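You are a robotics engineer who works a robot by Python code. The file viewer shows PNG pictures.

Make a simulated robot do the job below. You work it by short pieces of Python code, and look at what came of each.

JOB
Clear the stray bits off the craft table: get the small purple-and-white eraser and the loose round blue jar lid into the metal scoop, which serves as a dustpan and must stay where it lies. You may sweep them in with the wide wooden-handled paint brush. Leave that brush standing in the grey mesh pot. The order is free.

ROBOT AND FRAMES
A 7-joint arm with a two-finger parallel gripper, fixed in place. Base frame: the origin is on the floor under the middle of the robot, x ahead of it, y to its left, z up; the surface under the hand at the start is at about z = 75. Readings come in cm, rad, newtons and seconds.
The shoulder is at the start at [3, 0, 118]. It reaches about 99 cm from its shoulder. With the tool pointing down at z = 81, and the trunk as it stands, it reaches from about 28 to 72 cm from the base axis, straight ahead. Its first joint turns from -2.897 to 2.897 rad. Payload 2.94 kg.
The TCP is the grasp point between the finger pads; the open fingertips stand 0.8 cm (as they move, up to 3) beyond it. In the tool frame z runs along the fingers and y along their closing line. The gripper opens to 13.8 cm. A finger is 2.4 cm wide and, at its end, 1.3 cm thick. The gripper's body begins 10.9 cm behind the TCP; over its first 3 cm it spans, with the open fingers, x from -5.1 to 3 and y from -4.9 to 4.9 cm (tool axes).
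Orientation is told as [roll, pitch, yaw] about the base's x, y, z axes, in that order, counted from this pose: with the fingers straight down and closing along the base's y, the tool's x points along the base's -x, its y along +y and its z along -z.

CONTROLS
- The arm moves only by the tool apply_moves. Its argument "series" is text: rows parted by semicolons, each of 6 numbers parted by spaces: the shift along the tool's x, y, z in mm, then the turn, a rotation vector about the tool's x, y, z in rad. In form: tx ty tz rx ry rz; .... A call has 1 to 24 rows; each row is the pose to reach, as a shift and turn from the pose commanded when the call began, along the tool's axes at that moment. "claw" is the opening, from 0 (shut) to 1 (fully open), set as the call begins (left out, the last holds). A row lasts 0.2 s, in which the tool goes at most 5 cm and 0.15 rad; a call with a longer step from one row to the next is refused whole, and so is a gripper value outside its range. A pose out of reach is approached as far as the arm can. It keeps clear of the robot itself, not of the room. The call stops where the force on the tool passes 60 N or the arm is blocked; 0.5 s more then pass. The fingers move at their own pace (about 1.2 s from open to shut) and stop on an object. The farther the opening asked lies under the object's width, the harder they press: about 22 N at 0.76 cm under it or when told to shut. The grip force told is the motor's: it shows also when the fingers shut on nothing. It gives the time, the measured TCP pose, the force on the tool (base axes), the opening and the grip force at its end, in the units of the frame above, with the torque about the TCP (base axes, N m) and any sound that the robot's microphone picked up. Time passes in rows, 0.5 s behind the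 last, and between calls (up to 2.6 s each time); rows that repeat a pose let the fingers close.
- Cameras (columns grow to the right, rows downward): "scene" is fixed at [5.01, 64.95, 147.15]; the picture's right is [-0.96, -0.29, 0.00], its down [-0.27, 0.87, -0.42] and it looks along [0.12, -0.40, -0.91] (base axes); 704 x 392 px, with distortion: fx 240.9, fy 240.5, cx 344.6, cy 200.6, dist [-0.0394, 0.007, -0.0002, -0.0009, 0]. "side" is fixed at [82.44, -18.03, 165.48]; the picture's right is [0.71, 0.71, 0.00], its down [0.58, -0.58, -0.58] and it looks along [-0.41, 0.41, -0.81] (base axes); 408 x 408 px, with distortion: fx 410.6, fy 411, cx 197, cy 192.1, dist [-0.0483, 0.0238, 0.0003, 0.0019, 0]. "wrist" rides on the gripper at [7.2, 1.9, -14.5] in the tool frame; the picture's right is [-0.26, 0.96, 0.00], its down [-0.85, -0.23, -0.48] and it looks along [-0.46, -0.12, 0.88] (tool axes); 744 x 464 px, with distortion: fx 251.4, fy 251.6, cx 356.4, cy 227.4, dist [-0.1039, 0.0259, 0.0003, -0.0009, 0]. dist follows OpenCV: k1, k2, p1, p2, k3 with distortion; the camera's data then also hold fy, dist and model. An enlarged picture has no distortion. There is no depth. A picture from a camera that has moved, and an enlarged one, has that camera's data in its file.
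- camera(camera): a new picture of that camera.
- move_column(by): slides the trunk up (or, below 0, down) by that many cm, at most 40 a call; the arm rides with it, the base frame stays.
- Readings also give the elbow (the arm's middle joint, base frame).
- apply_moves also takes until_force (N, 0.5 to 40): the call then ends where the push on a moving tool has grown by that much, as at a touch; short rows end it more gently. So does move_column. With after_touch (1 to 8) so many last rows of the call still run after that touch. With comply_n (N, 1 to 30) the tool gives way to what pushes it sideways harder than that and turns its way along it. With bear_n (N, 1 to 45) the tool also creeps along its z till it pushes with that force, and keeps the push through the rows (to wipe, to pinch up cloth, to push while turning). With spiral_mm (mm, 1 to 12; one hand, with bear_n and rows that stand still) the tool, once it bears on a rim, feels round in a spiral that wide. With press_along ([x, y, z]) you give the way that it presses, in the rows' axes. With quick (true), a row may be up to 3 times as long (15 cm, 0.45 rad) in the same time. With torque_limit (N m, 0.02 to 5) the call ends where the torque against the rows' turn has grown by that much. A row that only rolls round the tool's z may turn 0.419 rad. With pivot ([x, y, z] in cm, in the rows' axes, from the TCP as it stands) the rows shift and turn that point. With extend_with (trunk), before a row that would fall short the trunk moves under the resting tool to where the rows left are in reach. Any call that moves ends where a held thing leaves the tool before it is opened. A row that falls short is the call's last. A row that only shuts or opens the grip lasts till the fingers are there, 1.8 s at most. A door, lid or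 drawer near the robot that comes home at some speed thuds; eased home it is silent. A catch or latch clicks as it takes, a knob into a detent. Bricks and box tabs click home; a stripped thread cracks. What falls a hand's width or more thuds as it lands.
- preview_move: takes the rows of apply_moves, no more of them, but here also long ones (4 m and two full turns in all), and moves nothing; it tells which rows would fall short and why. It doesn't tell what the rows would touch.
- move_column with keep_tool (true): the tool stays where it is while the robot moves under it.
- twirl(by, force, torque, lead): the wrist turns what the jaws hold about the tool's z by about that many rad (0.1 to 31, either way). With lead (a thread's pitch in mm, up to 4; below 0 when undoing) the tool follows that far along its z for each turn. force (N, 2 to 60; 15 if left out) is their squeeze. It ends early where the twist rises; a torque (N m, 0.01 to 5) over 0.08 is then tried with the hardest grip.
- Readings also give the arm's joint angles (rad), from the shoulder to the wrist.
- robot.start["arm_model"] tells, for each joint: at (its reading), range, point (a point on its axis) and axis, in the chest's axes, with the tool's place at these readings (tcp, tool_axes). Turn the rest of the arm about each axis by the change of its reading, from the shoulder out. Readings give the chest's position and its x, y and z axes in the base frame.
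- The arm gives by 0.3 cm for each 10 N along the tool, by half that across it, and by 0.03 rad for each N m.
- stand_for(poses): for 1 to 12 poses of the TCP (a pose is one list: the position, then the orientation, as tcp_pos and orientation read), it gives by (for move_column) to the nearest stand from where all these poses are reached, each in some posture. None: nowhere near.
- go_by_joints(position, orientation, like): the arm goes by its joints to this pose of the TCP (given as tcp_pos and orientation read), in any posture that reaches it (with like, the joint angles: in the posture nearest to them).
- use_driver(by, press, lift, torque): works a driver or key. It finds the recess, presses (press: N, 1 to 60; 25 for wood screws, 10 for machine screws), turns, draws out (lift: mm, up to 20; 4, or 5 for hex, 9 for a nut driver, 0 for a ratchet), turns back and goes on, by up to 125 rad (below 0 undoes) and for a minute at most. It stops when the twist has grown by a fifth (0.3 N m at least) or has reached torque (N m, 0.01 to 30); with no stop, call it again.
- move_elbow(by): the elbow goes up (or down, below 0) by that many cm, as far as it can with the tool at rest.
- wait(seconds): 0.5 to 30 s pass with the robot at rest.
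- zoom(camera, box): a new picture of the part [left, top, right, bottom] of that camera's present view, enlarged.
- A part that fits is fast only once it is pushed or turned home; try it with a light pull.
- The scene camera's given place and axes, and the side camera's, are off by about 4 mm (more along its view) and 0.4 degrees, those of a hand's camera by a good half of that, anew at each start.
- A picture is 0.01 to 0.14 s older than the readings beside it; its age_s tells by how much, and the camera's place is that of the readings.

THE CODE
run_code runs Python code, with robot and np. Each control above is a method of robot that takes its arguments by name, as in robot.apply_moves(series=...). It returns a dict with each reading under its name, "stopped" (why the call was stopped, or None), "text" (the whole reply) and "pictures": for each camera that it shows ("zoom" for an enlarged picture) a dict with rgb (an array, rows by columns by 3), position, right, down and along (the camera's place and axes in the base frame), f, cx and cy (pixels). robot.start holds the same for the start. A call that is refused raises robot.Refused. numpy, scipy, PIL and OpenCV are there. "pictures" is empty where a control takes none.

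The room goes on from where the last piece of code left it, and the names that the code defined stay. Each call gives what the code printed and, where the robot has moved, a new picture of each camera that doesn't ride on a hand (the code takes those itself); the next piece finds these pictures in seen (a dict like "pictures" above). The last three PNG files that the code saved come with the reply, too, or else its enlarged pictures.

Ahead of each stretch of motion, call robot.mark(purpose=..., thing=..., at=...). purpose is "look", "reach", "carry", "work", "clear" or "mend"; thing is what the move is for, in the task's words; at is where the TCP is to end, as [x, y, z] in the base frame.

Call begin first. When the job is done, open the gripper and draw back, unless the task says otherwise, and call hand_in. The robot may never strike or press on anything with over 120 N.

Request:
begin()

```text
The code runs in /workdir/runs/start0.
time: 0.0
tcp_pos: [47.97, 26.4, 110.57]
orientation: [0.001, 0.0, -0.002]
ft_force: [0.5, -0.8, 0.3]
ft_torque: [0.0, -0.04, 0.01]
grip_width: 13.82
finger_force: 0.1
joint angles: [-0.49, 0.45, 0.052, 1.539, -0.026, 1.152, 0.548]
elbow: [19.59, 9.01, 148.82]
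trunk travel left (down, up): [-40.0, 5.4]
chest position: [-0.02, 0.07, 117.87]
chest axes: [[1.0, -0.0002, 0.0], [0.0002, 1.0, 0.0], [0.0, 0.0, 1.0]]
at 0 s; pictures: scene, side
```

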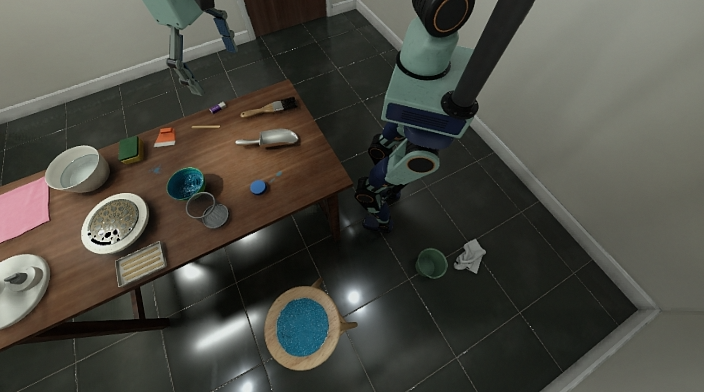

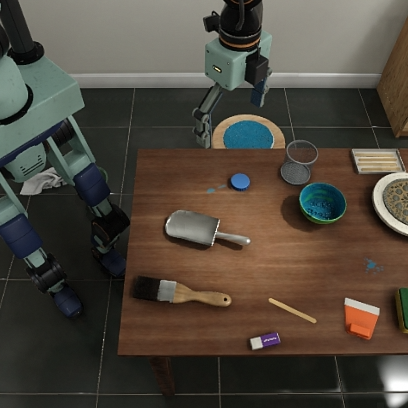

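```python
print(robot.start.keys())
for k,v in robot.start.items():
    if k not in('pictures','text'): print(k,v)
from PIL import Image
for k,p in robot.start['pictures'].items():
    print(k,{a:b for a,b in p.items() if a!='rgb'})
z1=robot.zoom(camera='side',box=[110,120,370,380])
z2=robot.zoom(camera='scene',box=[150,70,370,250])
w=robot.camera(camera='wrist')
print(z1['text']); print(w['text'])
for n,p in (('z1',z1['pictures']['zoom']),('z2',z2['pictures']['zoom']),('w0',w['pictures']['wrist'])):
    print(n,p['rgb'].shape,{a:b for a,b in p.items() if a!='rgb'})
    Image.fromarray(p['rgb']).save(n+'.png')
```

```text
dict_keys(['stopped', 'text', 'time', 'tcp_pos', 'orientation', 'ft_force', 'ft_torque', 'grip_width', 'finger_force', 'joint angles', 'elbow', 'trunk travel left (down, up)', 'chest position', 'chest axes', 'pictures', 'arm_model'])
stopped None
time 0.0
tcp_pos [47.97, 26.4, 110.57]
orientation [0.001, 0.0, -0.002]
ft_force [0.5, -0.8, 0.3]
ft_torque [0.0, -0.04, 0.01]
grip_width 13.82
finger_force 0.1
joint angles [-0.49, 0.45, 0.052, 1.539, -0.026, 1.152, 0.548]
elbow [19.59, 9.01, 148.82]
trunk travel left (down, up) [-40.0, 5.4]
chest position [-0.02, 0.07, 117.87]
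chest axes [[1.0, -0.0002, 0.0], [0.0002, 1.0, 0.0], [0.0, 0.0, 1.0]]
arm_model {'at': [-0.49009, 0.45082, 0.05306, 1.53955, -0.02531, 1.15157, 0.54821], 'range': [[-2.86234, 2.86234], [-1.46608, 2.05949], [-2.56563, 2.56563], [0.03491, 2.56563], [-2.86234, 2.86234], [-2.00713, 2.00713], [-3.00197, 3.00197]], 'point': [[3.0, 0.0, -14.0], [3.0, 0.0, 0.0], [7.15, 2.22, 9.72], [19.47, 8.99, 30.91], [29.43, 14.97, 29.48], [47.99, 26.3, 19.79], [47.99, 26.3, 12.79]], 'axis': [[0.0, 0.0, -1.0], [-0.4707, 0.8823, 0.0], [0.3845, 0.2051, 0.9], [-0.5121, 0.8586, 0.0231], [0.7797, 0.4759, -0.4069], [-0.521, 0.8535, -0.0001], [0.0001, 0.0, -1.0]], 'slides': [False, False, False, False, False, False, False], 'tcp': [47.99, 26.3, -7.41], 'tool_axes': [[-1.0, 0.0002, -0.0001], [0.0002, 1.0, 0.0], [0.0001, 0.0, -1.0]]}
scene {'position': array([  5.01,  64.95, 147.15]), 'right': array([-0.9556, -0.2948,  0.    ]), 'down': array([-0.2681,  0.8692, -0.4154]), 'along': array([ 0.1225, -0.397 , -0.9096]), 'f': 240.9, 'cx': 344.6, 'cy': 200.6, 'fy': 240.5, 'dist': array([-0.0394,  0.007 , -0.0002, -0.0009,  0.    ]), 'model': 'radial', 'age_s': 0.086}
wrist {'position': array([ 40.71,  28.21, 125.16]), 'right': array([ 2.614e-01,  9.653e-01, -8.000e-04]), 'down': array([ 0.8489, -0.2296,  0.476 ]), 'along': array([ 0.4592, -0.1251, -0.8794]), 'f': 251.4, 'cx': 356.4, 'cy': 227.4, 'fy': 251.6, 'dist': array([-0.1039,  0.0259,  0.0003, -0.0009,  0.    ]), 'model': 'radial', 'age_s': 0.107}
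side {'position': array([ 82.44, -18.03, 165.48]), 'right': array([0.7076, 0.7067, 0.    ]), 'down': array([ 0.5756, -0.5763, -0.5801]), 'along': array([-0.41  ,  0.4105, -0.8145]), 'f': 410.6, 'cx': 197.0, 'cy': 192.1, 'fy': 411.0, 'dist': array([-0.0483,  0.0238,  0.0003,  0.0019,  0.    ]), 'model': 'radial', 'age_s': 0.111}
1.55 times; it has an f, cx and cy of its own
taken
z1 (408, 408, 3) {'position': array([ 82.44, -18.03, 165.48]), 'right': array([0.7076, 0.7067, 0.    ]), 'down': array([ 0.5756, -0.5763, -0.5801]), 'along': array([-0.41  ,  0.4105, -0.8145]), 'f': 636.1, 'cx': 136.6, 'cy': 112.8, 'age_s': 0.111}
z2 (390, 704, 3) {'position': array([  5.01,  64.95, 147.15]), 'right': array([-0.9556, -0.2948,  0.    ]), 'down': array([-0.2681,  0.8692, -0.4154]), 'along': array([ 0.1225, -0.397 , -0.9096]), 'f': 506.4, 'cx': 535.7, 'cy': 283.7, 'age_s': 0.086}
w0 (464, 744, 3) {'position': array([ 40.71,  28.21, 125.16]), 'right': array([ 2.614e-01,  9.653e-01, -8.000e-04]), 'down': array([ 0.8489, -0.2296,  0.476 ]), 'along': array([ 0.4592, -0.1251, -0.8794]), 'f': 251.4, 'cx': 356.4, 'cy': 227.4, 'fy': 251.6, 'dist': array([-0.1039,  0.0259,  0.0003, -0.0009,  0.    ]), 'model': 'radial', 'age_s': 0.107}
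at 0 s; pictures: z1.png, z2.png, w0.png
```

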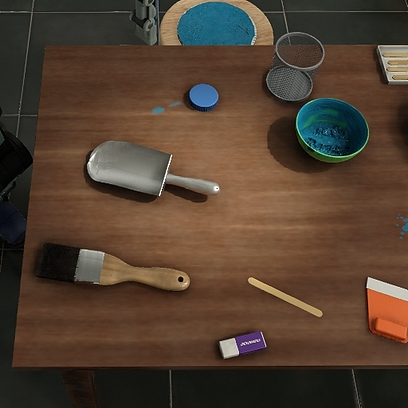

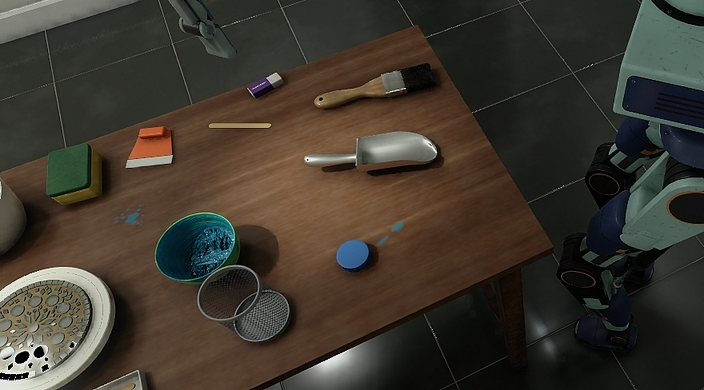

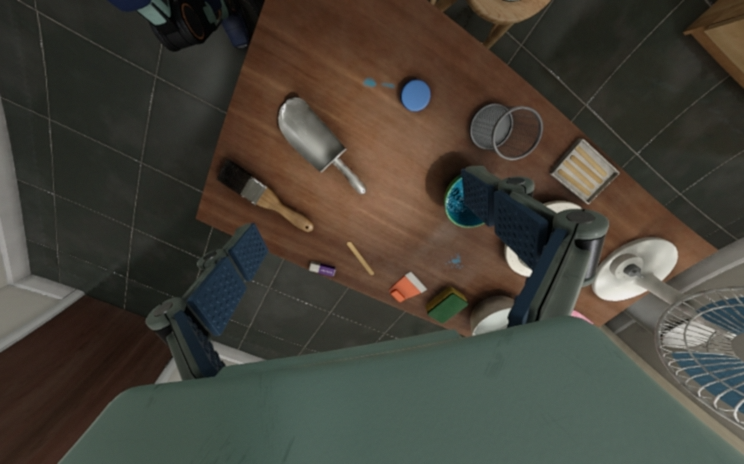

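```python
import cv2
def Z(cam,box,name=None):
    r=robot.zoom(camera=cam,box=box); p=r['pictures']['zoom']
    if name: Image.fromarray(p['rgb']).save(name+'.png')
    return p
def ray(p,u,v):
    if 'dist' in p and p['dist'] is not None:
        K=np.array([[p['f'],0,p['cx']],[0,p.get('fy',p['f']),p['cy']],[0,0,1]])
        x,y=cv2.undistortPointsIter(np.array([[[u,v]]],float),K,np.array(p['dist']),None,None,(3,100,1e-9))[0,0]
    else:
        x=(u-p['cx'])/p['f']; y=(v-p['cy'])/p['f']
    d=p['along']+x*p['right']+y*p['down']
    return np.array(p['position'],float), d/np.linalg.norm(d)
def onz(p,u,v,z):
    o,d=ray(p,u,v); return o+d*(z-o[2])/d[2]
def tri(obs):
    A=np.zeros((3,3));b=np.zeros(3);R=[]
    for p,u,v in obs:
        o,d=ray(p,u,v);M=np.eye(3)-np.outer(d,d);A+=M;b+=M@o;R.append((o,M))
    X=np.linalg.solve(A,b)
    return X,[round(float(np.linalg.norm(M@(X-o))),2) for o,M in R]
def proj(p,X):
    X=np.atleast_2d(np.array(X,float))-p['position']
    c=np.stack([X@p['right'],X@p['down'],X@p['along']],1)
    x=c[:,0]/c[:,2];y=c[:,1]/c[:,2]
    if 'dist' in p:
        k1,k2,p1,p2,k3=p['dist'];r2=x*x+y*y;s=1+k1*r2+k2*r2*r2+k3*r2**3
        x,y=x*s+2*p1*x*y+p2*(r2+2*x*x),y*s+p1*(r2+2*y*y)+2*p2*x*y
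    return np.stack([p['cx']+p['f']*x,p['cy']+p.get('fy',p['f'])*y],1)
def show(p,name,s=2):
    im=Image.fromarray(p['rgb']);im.resize((int(im.width*s),int(im.height*s)),Image.LANCZOS).save(name+'.png')
np.set_printoptions(precision=2,suppress=True)
a1=Z('side',[158,185,258,275]);show(a1,'a1')
a2=Z('scene',[228,115,308,160]);show(a2,'a2')
a3=Z('wrist',[260,88,400,200]);show(a3,'a3')
```

```text
at 0 s; pictures: a1.png, a2.png, a3.png
```

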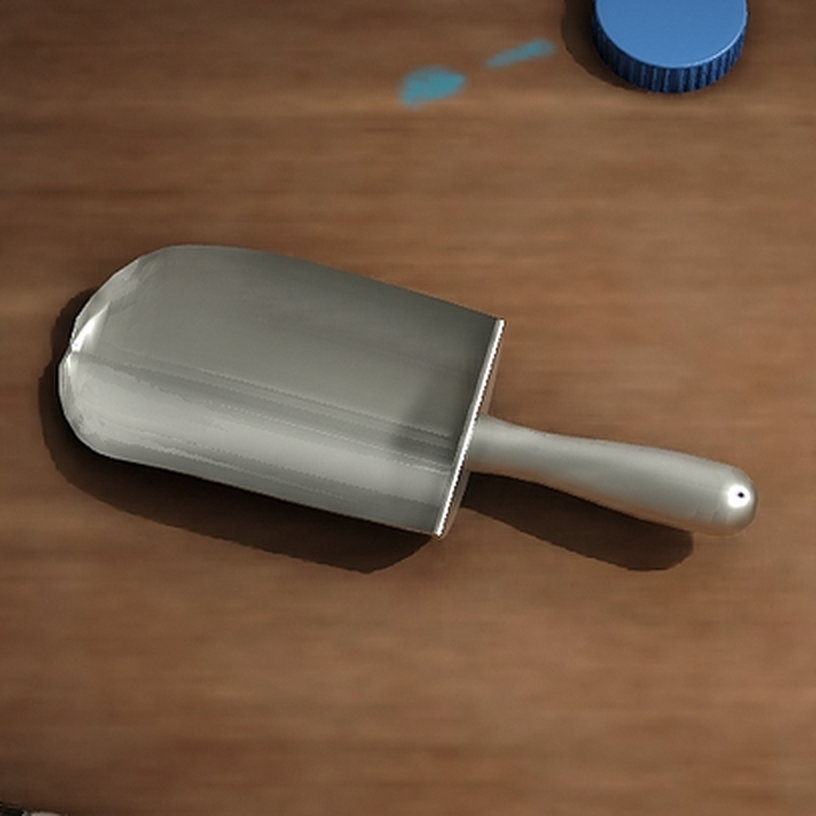

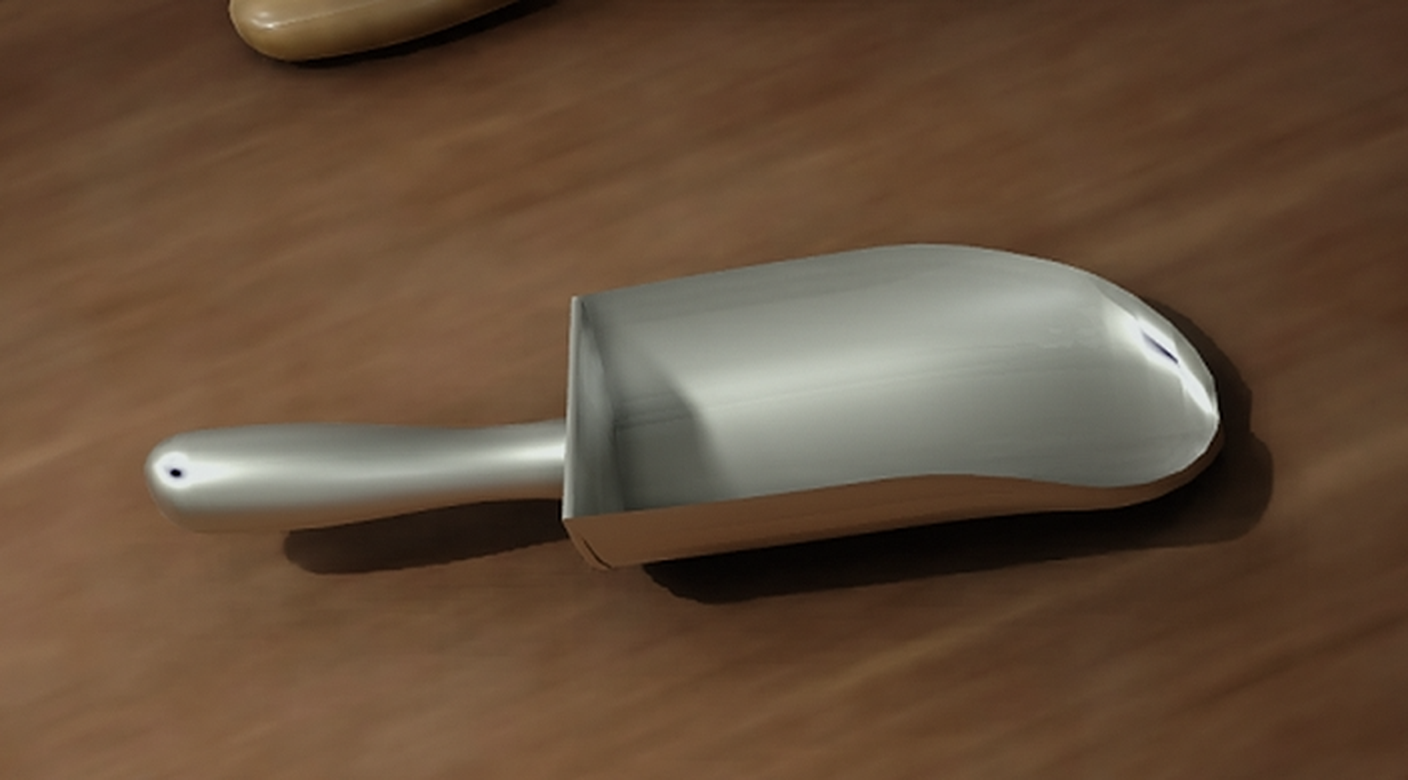

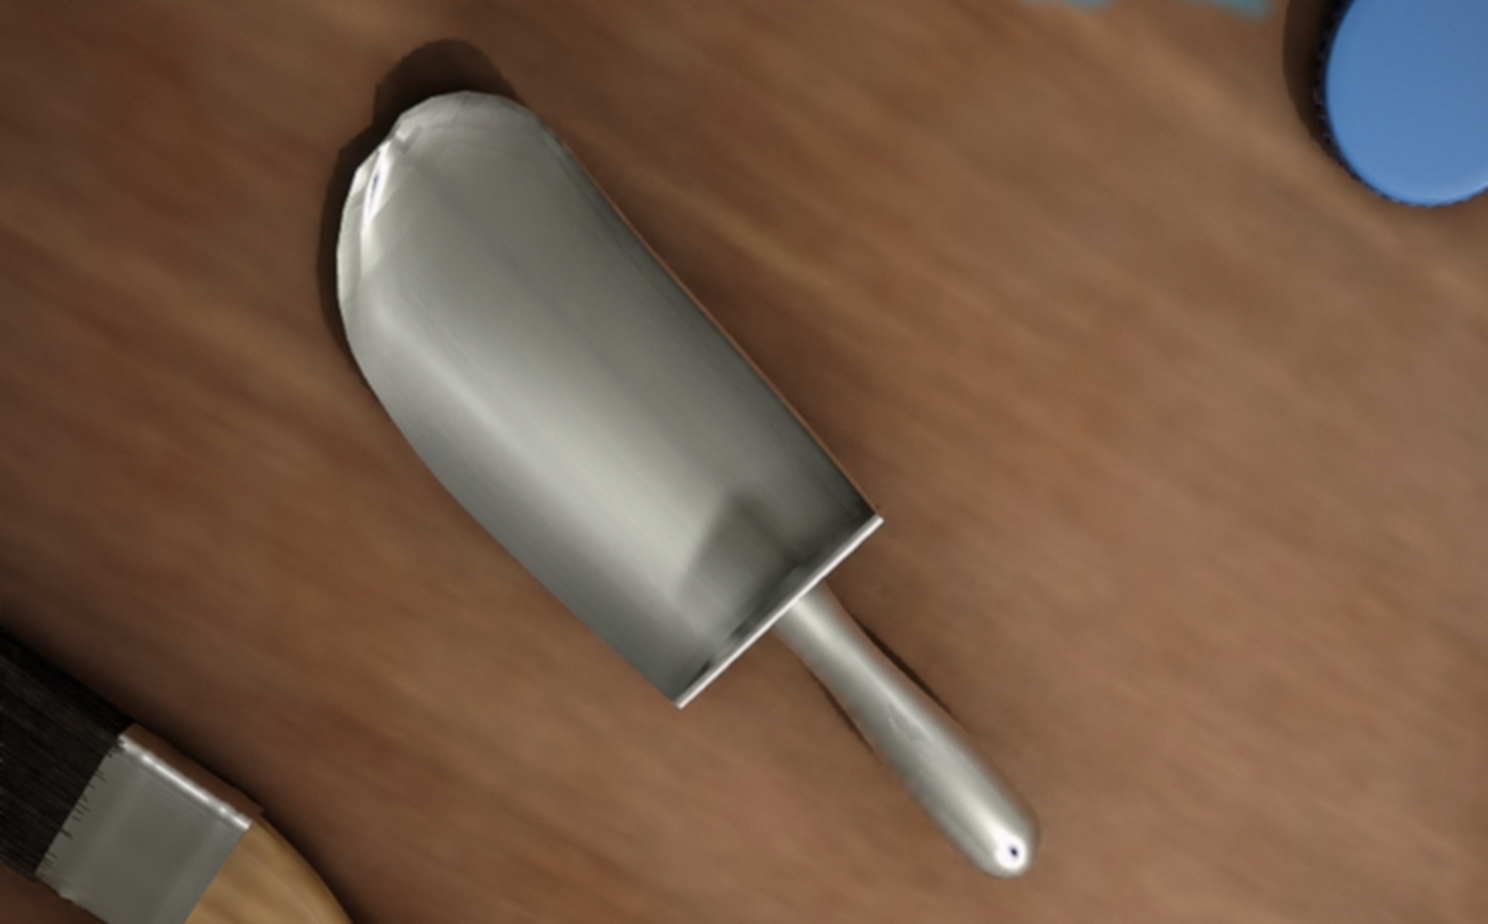

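```python
def T(*obs,s=2): 
    return tri([(p,(u+.5)/s-.5,(v+.5)/s-.5) for p,u,v in obs])
print('back corner far(lid side)',T((a1,501,320),(a2,566,518),(a3,881,519)))
print('back corner brush side',T((a1,440,536),(a2,576,297),(a3,680,707)))
print('tip',T((a1,68,350),(a2,1217,405),(a3,392,135)))
print('handle end',T((a1,757,503),(a2,146,472),(a3,1025,872)))
b1=Z('side',[125,235,240,350]);show(b1,'b1')
b2=Z('scene',[232,88,304,128]);show(b2,'b2')
b3=Z('wrist',[205,150,325,240]);show(b3,'b3')
```

```text
back corner far(lid side) (array([48.74, 23.76, 79.24]), [0.22, 0.18, 0.35])
back corner brush side (array([52.  , 17.62, 77.88]), [0.14, 0.25, 0.35])
tip (array([38.55, 15.03, 75.94]), [0.26, 0.37, 0.55])
handle end (array([58.11, 24.8 , 78.52]), [0.2, 0.17, 0.33])
at 0 s; pictures: b1.png, b2.png, b3.png
```

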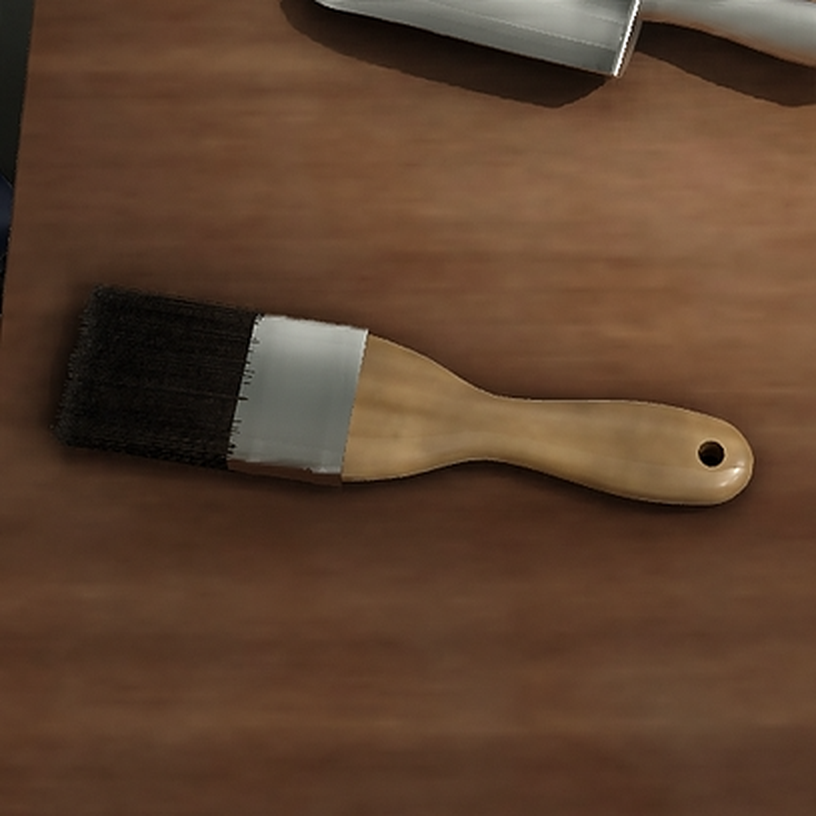

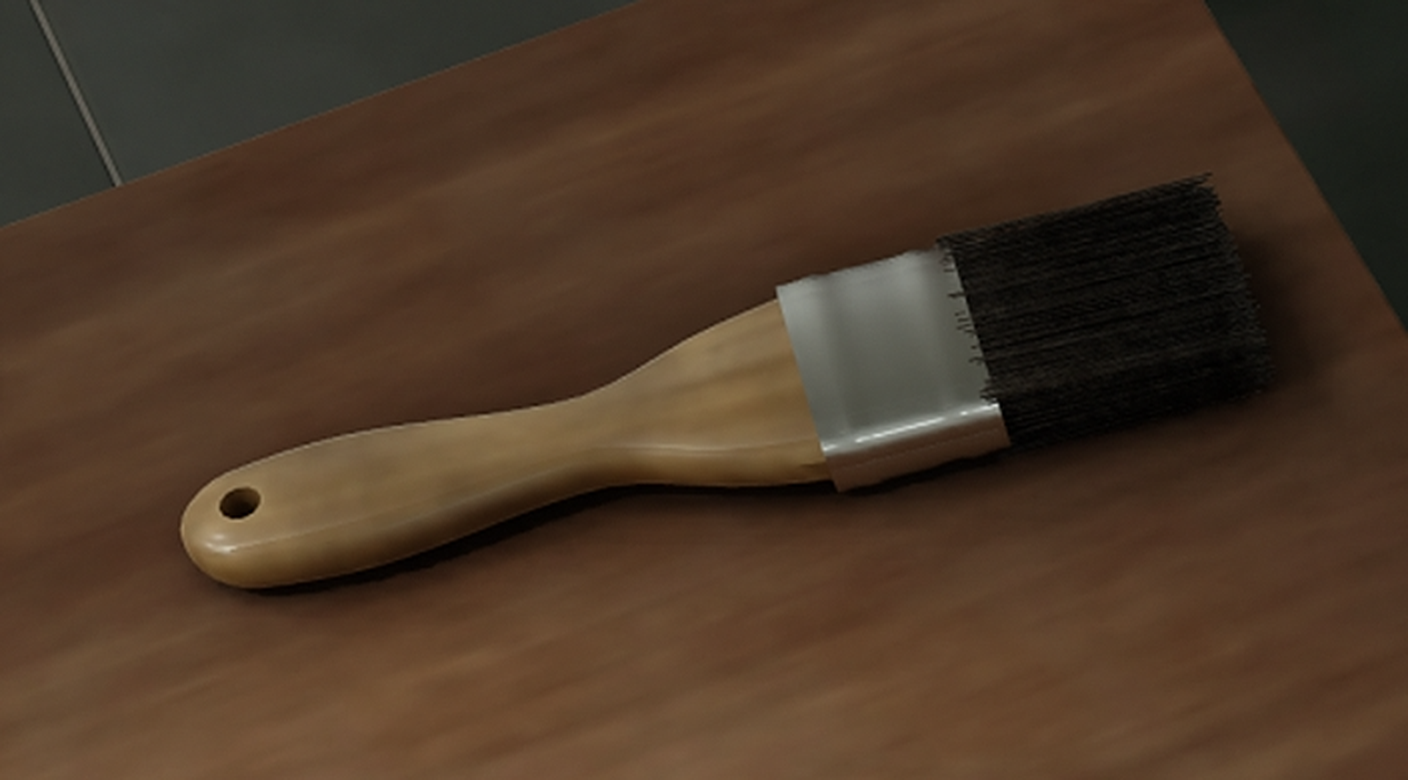

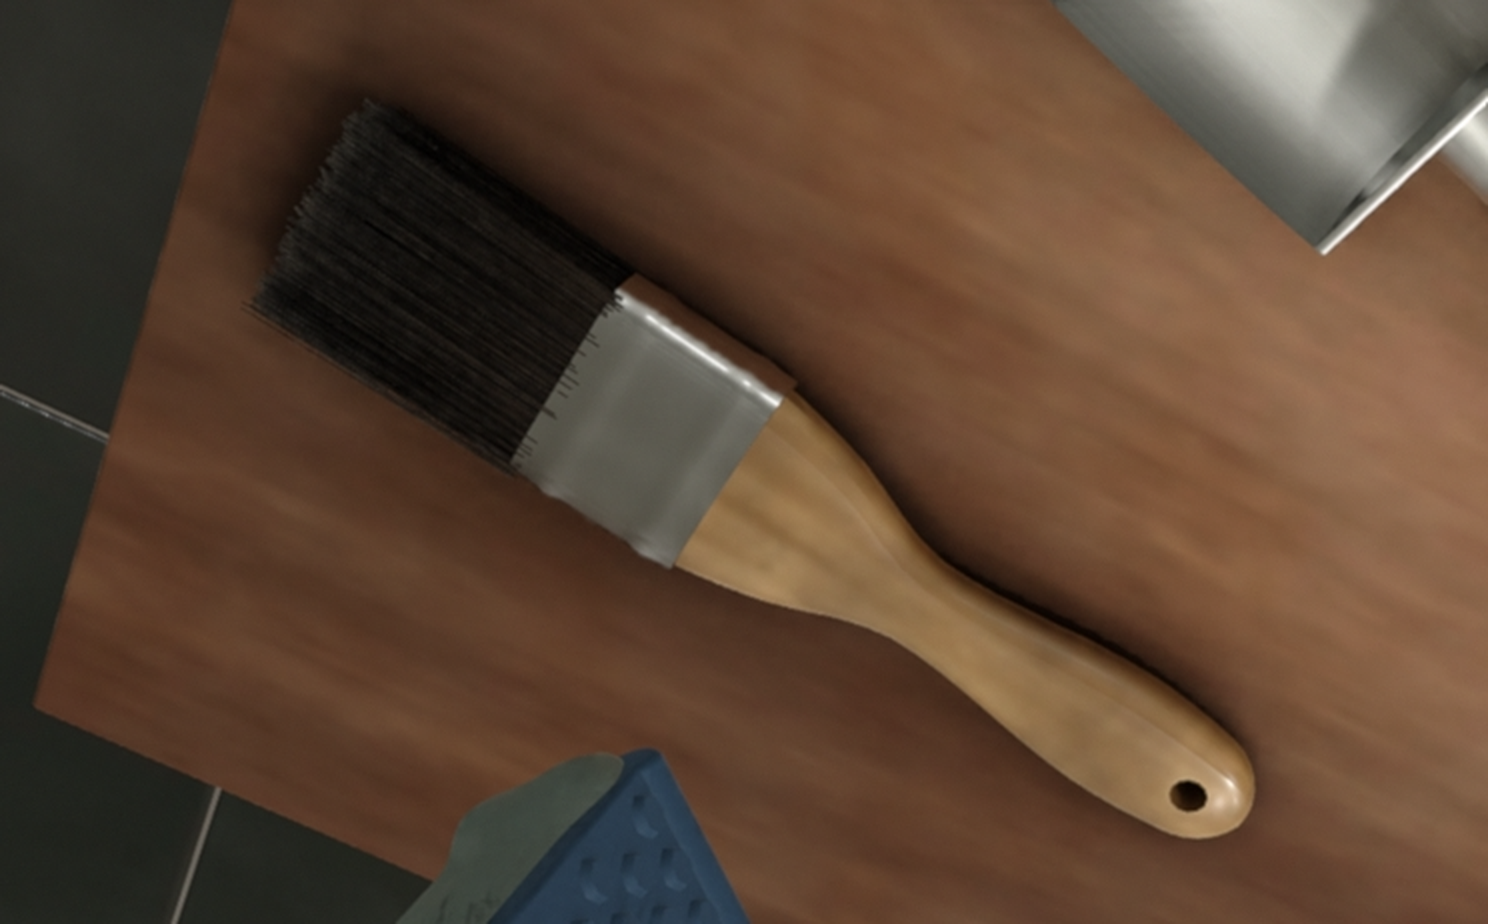

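```python
print('hole',T((b1,711,454),(b2,239,503),(b3,1188,796)))
print('ferrule handle-end scoop side top',T((b1,367,331),(b2,824,450),(b3,779,405)))
print('ferrule handle-end outer top',T((b1,343,472),(b2,778,288),(b3,671,567)))
print('ferrule bristle-end scoop side top',T((b1,260,316),(b2,998,405),(b3,618,290)))
print('bristle tip scoop side',T((b1,97,287),(b2,1268,350),(b3,355,112)))
print('bristle tip outer',T((b1,55,432),(b2,1212,175),(b3,245,305)))
c1=Z('side',[222,125,332,215]);show(c1,'c1')
c2=Z('scene',[160,162,280,236]);show(c2,'c2')
c3=Z('wrist',[390,65,560,175]);show(c3,'c3')
```

```text
hole (array([63.14, 10.46, 76.66]), [0.15, 0.19, 0.31])
ferrule handle-end scoop side top (array([52.33,  5.54, 76.59]), [0.12, 0.19, 0.29])
ferrule handle-end outer top (array([55.15,  1.7 , 76.53]), [0.06, 0.26, 0.3])
ferrule bristle-end scoop side top (array([49.36,  3.39, 76.55]), [0.08, 0.26, 0.3])
bristle tip scoop side (array([44.72,  0.18, 76.5 ]), [0.07, 0.23, 0.17])
bristle tip outer (array([47.63, -3.99, 76.58]), [0.06, 0.27, 0.26])
at 0 s; pictures: c1.png, c2.png, c3.png
```

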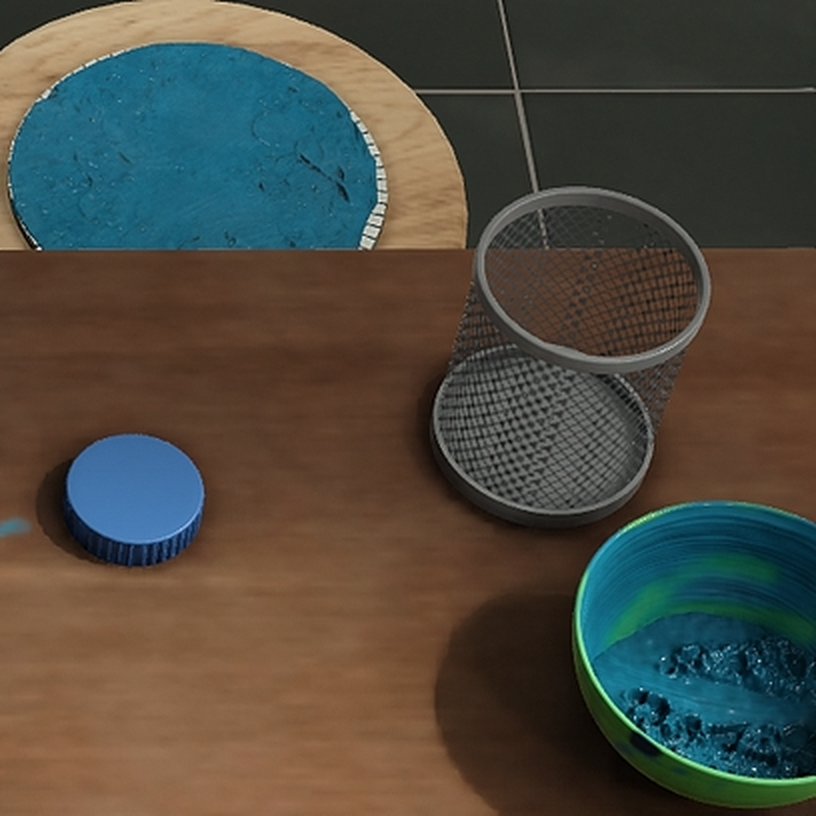

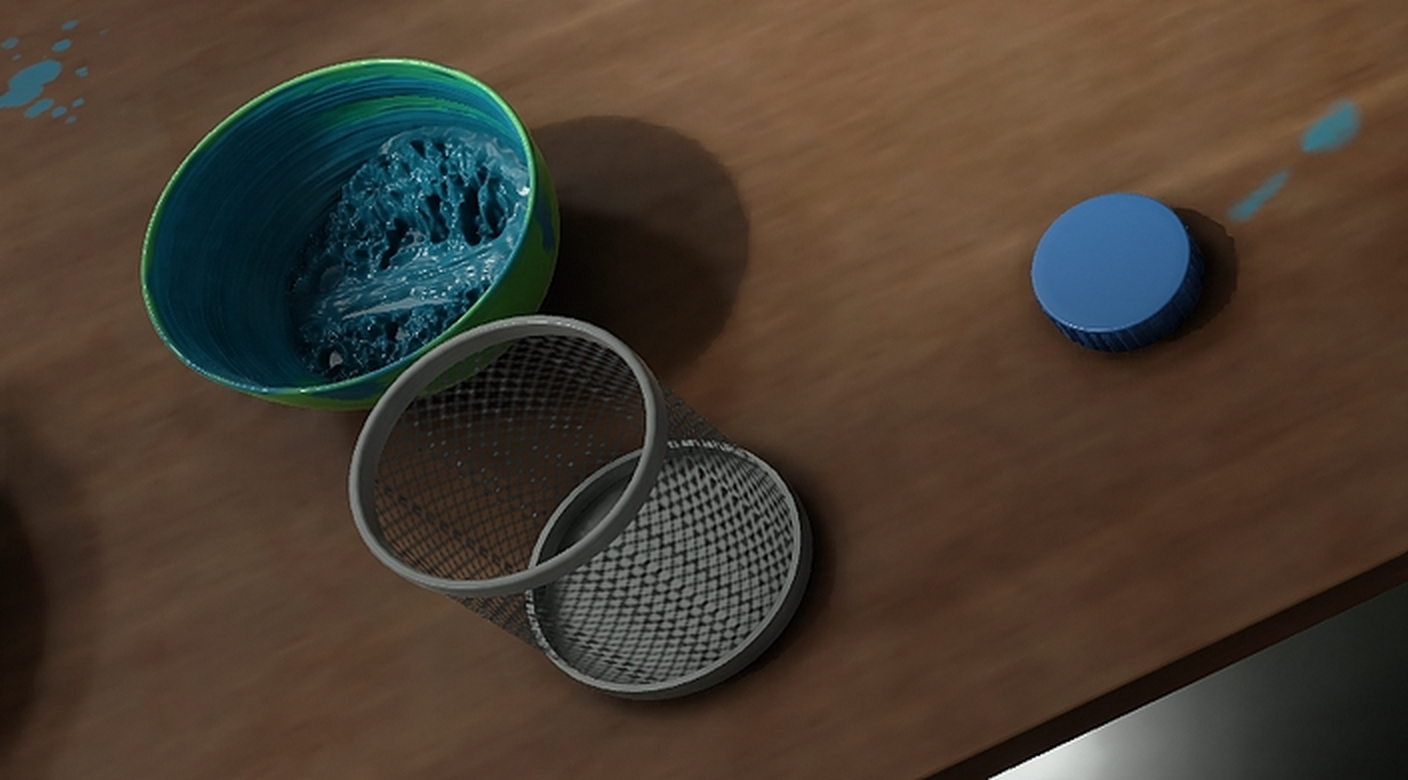

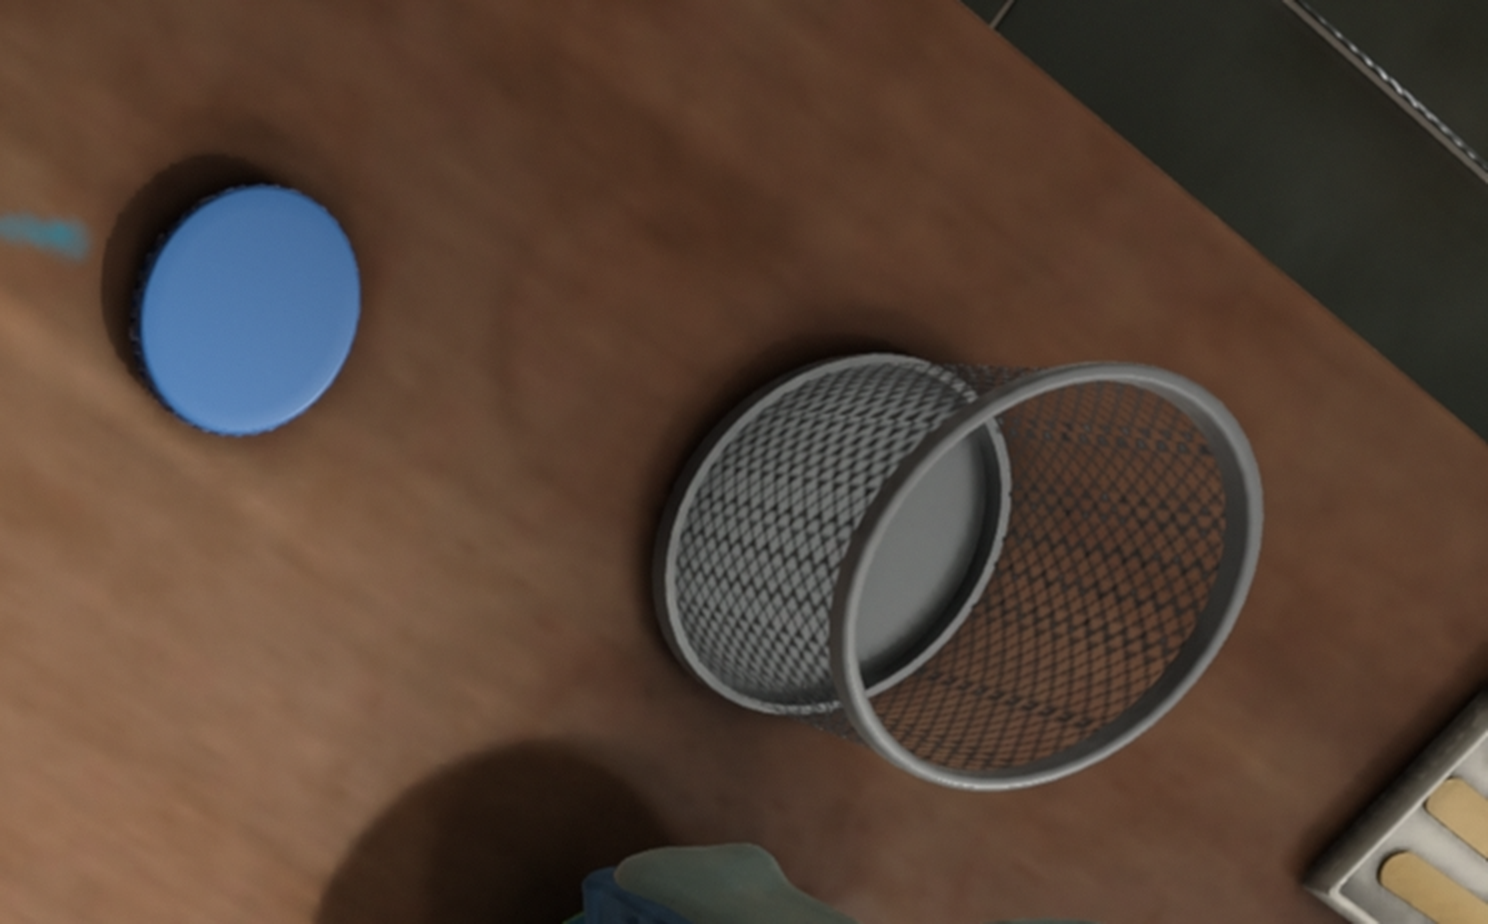

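```python
def O(p,u,v,z,s=2): return onz(p,(u+.5)/s-.5,(v+.5)/s-.5,z)
print('lid top',T((c1,135,488),(c2,1111,262),(c3,251,309)))
print('pot rim',T((c1,594,274),(c2,504,450),(c3,1054,576)))
print('pot base ring',T((c1,543,430),(c2,664,566),(c3,838,533)))
print('paint',T((a1,433,86),(c2,1330,127)))
print('bowl rim',T((c2,338,226),(z1['pictures']['zoom'],665,255)))
def circ(P):
    P=np.array(P)[:,:2];A=np.c_[2*P,np.ones(len(P))];s=np.linalg.lstsq(A,(P**2).sum(1),rcond=None)[0];return s[:2],2*np.sqrt(s[2]+s[0]**2+s[1]**2)
print('lid',circ([O(c3,u,v,76.5) for u,v in [(265,184),(361,295),(235,434),(141,320)]]),circ([O(c1,u,v,76.5) for u,v in [(66,487),(135,434),(204,490),(135,543)]]),circ([O(c2,u,v,76.5) for u,v in [(1032,273),(1122,193),(1190,250),(1098,332)]]))
print('pot rim',circ([O(c3,u,v,85) for u,v in [(1110,362),(1263,510),(1000,790),(845,630)]]),circ([O(c1,u,v,85) for u,v in [(477,260),(580,186),(711,287),(608,362)]]))
print('bowl',circ([O(c2,u,v,82) for u,v in [(141,275),(395,58),(535,190),(275,394)]]))
d1=Z('side',[232,308,300,376]);show(d1,'d1')
d2=Z('scene',[185,90,250,126]);show(d2,'d2')
d3=Z('wrist',[285,240,385,300]);show(d3,'d3')
```

```text
lid top (array([43.36, 37.96, 76.78]), [0.29, 0.14, 0.35])
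pot rim (array([52.04, 51.28, 85.08]), [0.34, 0.16, 0.38])
pot base ring (array([52.06, 51.26, 76.21]), [0.36, 0.15, 0.39])
paint (array([39.43, 30.46, 75.39]), [0.05, 0.05])
bowl rim (array([64.17, 45.07, 80.73]), [0.16, 0.16])
lid (array([43.4 , 38.35]), np.float64(5.1004606862326005)) (array([43.26, 37.8 ]), np.float64(5.052392843951352)) (array([43.63, 37.71]), np.float64(5.0329382034612875))
pot rim (array([52.14, 51.66]), np.float64(8.17704441037098)) (array([52.1 , 50.97]), np.float64(8.141598606040693))
bowl (array([63.24, 45.37]), np.float64(11.377064038196286))
at 0 s; pictures: d1.png, d2.png, d3.png
```

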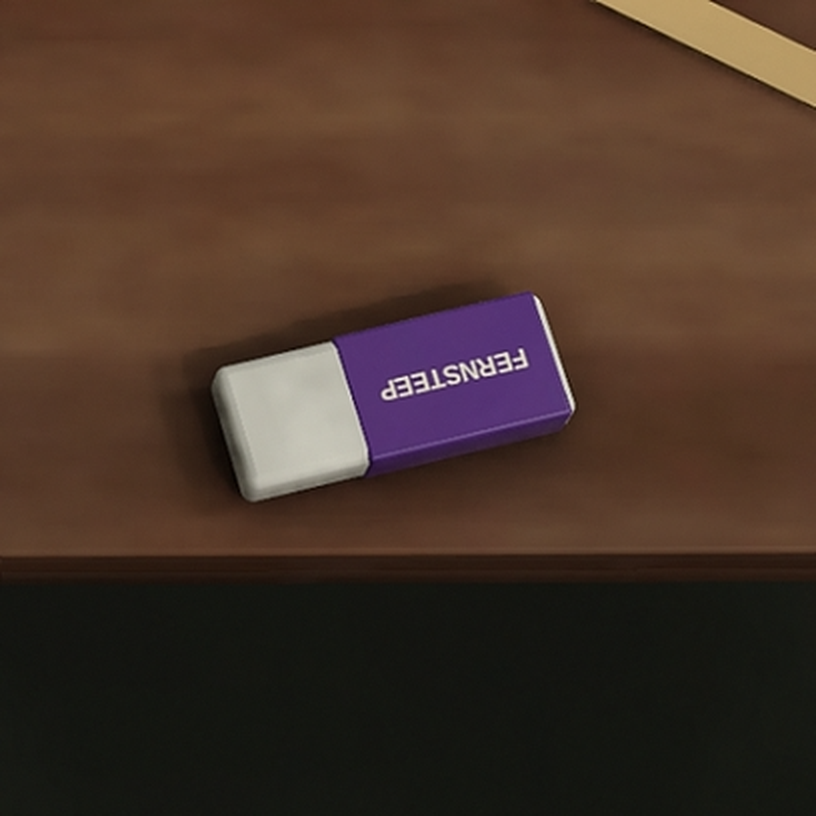

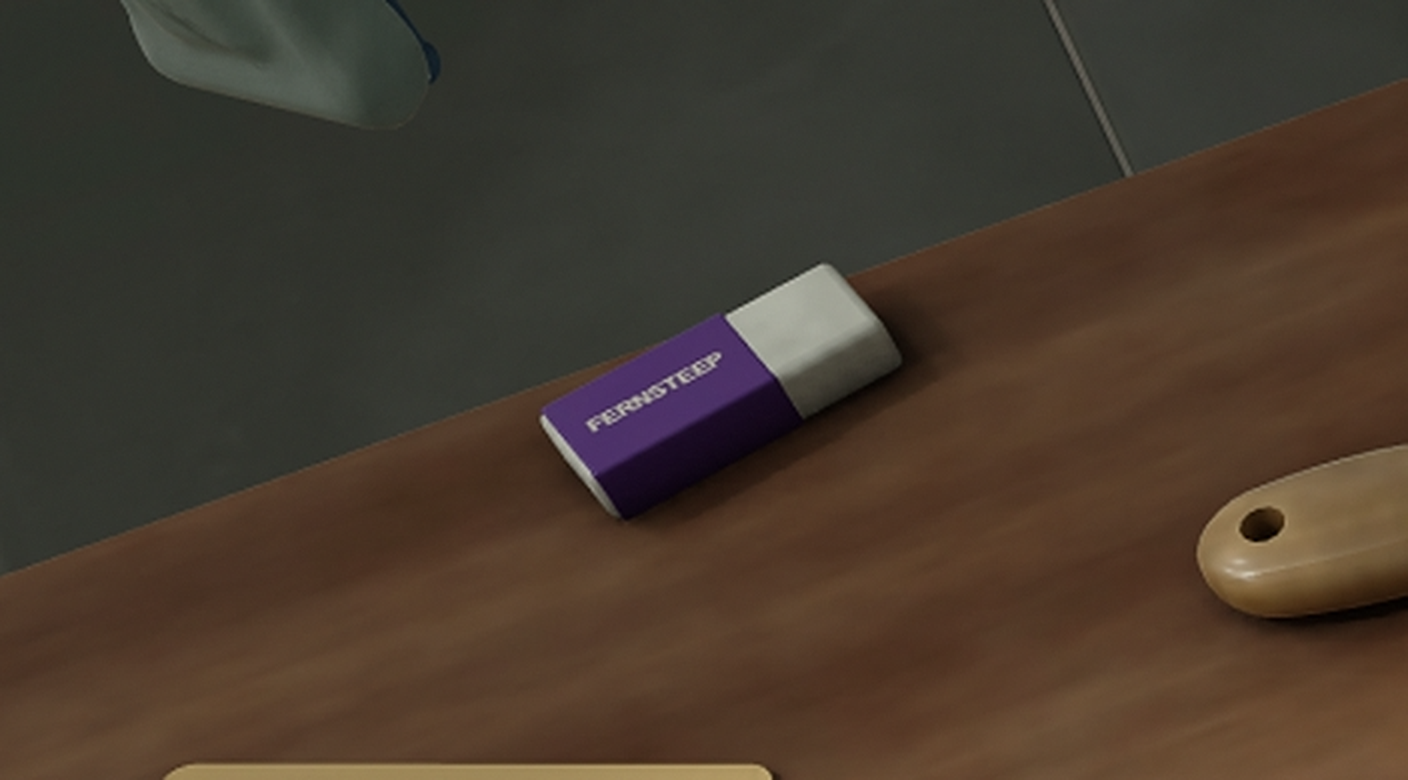

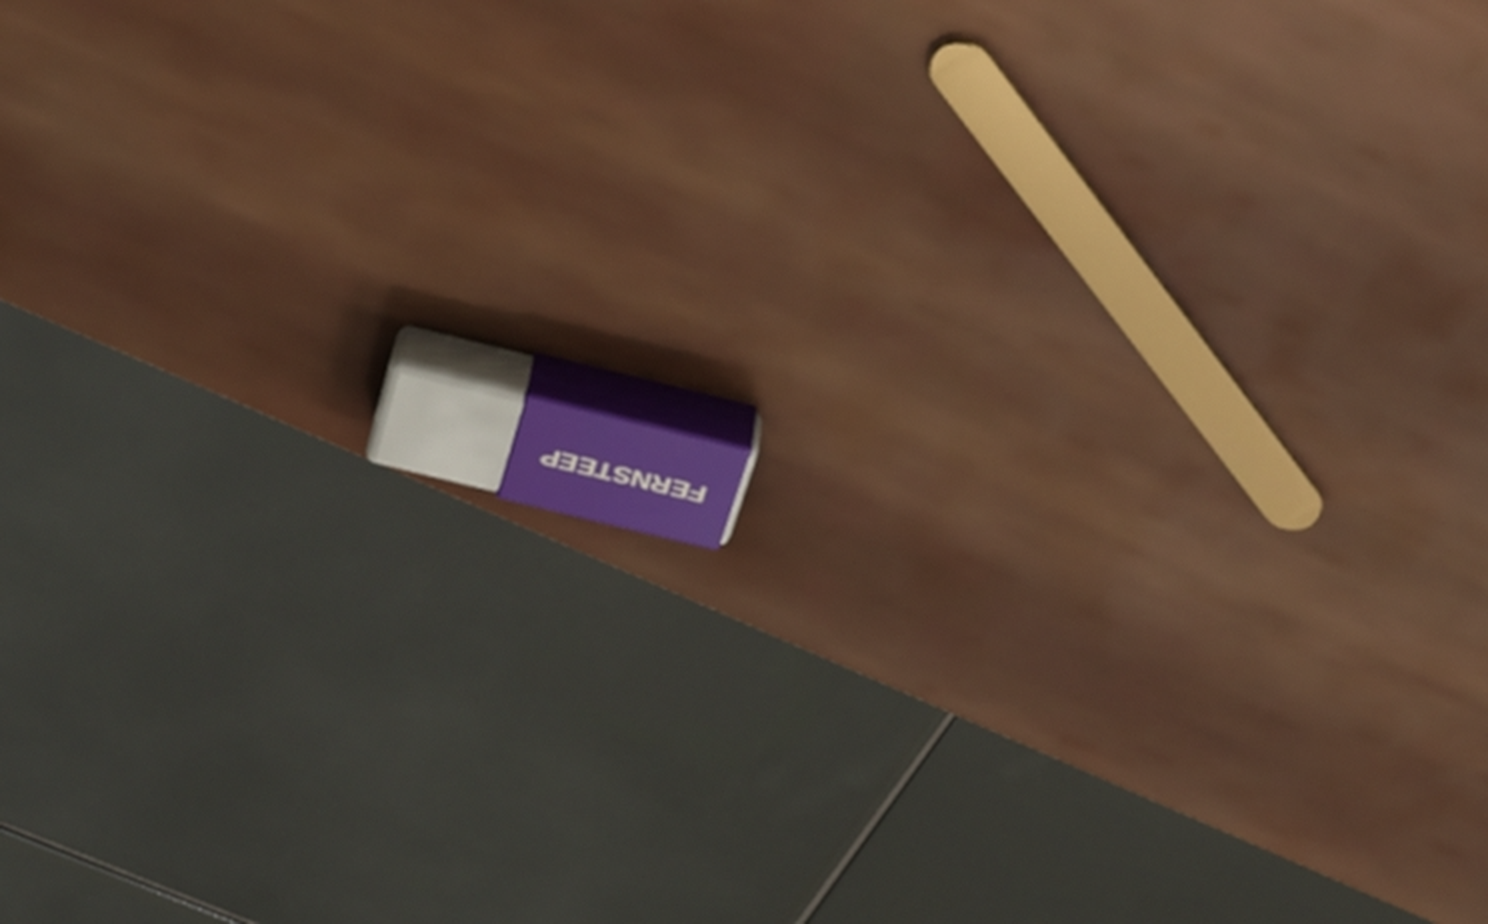

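```python
print('mid inner top',T((d1,334,342),(d2,779,379),(d3,526,394)))
print('mid outer top',T((d1,370,459),(d2,723,314),(d3,499,495)))
print('end inner top',T((d1,530,294),(d2,594,475),(d3,752,446)))
print('end outer top',T((d1,570,408),(d2,542,409),(d3,719,548)))
print('white outer top',T((d1,252,488),(d2,826,264),(d3,369,459)))
print('white inner top',T((d1,222,369),(d2,878,325),(d3,395,363)))
print('mid inner bottom',T((d2,804,418),(d3,534,355)))
print('end inner bottom',T((d2,624,519),(d3,755,406)))
from scipy.spatial.transform import Rotation as Rot, Slerp
R0=np.diag([-1.,1,-1])
def ori2R(o): return Rot.from_euler('xyz',o).as_matrix()@R0
def R2ori(R): return Rot.from_matrix(R@R0.T).as_euler('xyz')
for yaw in (-2.2,0.95):
    r=robot.stand_for(poses=[[73.5,10.5,77,0,0,yaw]]);print(yaw,r['text'])
e1=Z('side',[170,0,300,160]);show(e1,'e1')
e2=Z('scene',[120,0,290,105]);show(e2,'e2')
```

```text
mid inner top (array([73.94,  9.65, 76.39]), [0.13, 0.23, 0.35])
mid outer top (array([75.74,  8.53, 76.45]), [0.16, 0.23, 0.38])
end inner top (array([75.94, 12.88, 76.43]), [0.19, 0.21, 0.38])
end outer top (array([77.71, 11.75, 76.52]), [0.18, 0.22, 0.38])
white outer top (array([74.57,  6.68, 76.35]), [0.15, 0.21, 0.34])
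white inner top (array([72.81,  7.83, 76.39]), [0.11, 0.21, 0.31])
mid inner bottom (array([73.02, 10.34, 76.56]), [0.21, 0.21])
end inner bottom (array([75.03, 13.5 , 76.47]), [0.17, 0.17])
-2.2 by: None
0.95 by: None
at 0 s; pictures: scene, side, e1.png, e2.png
```

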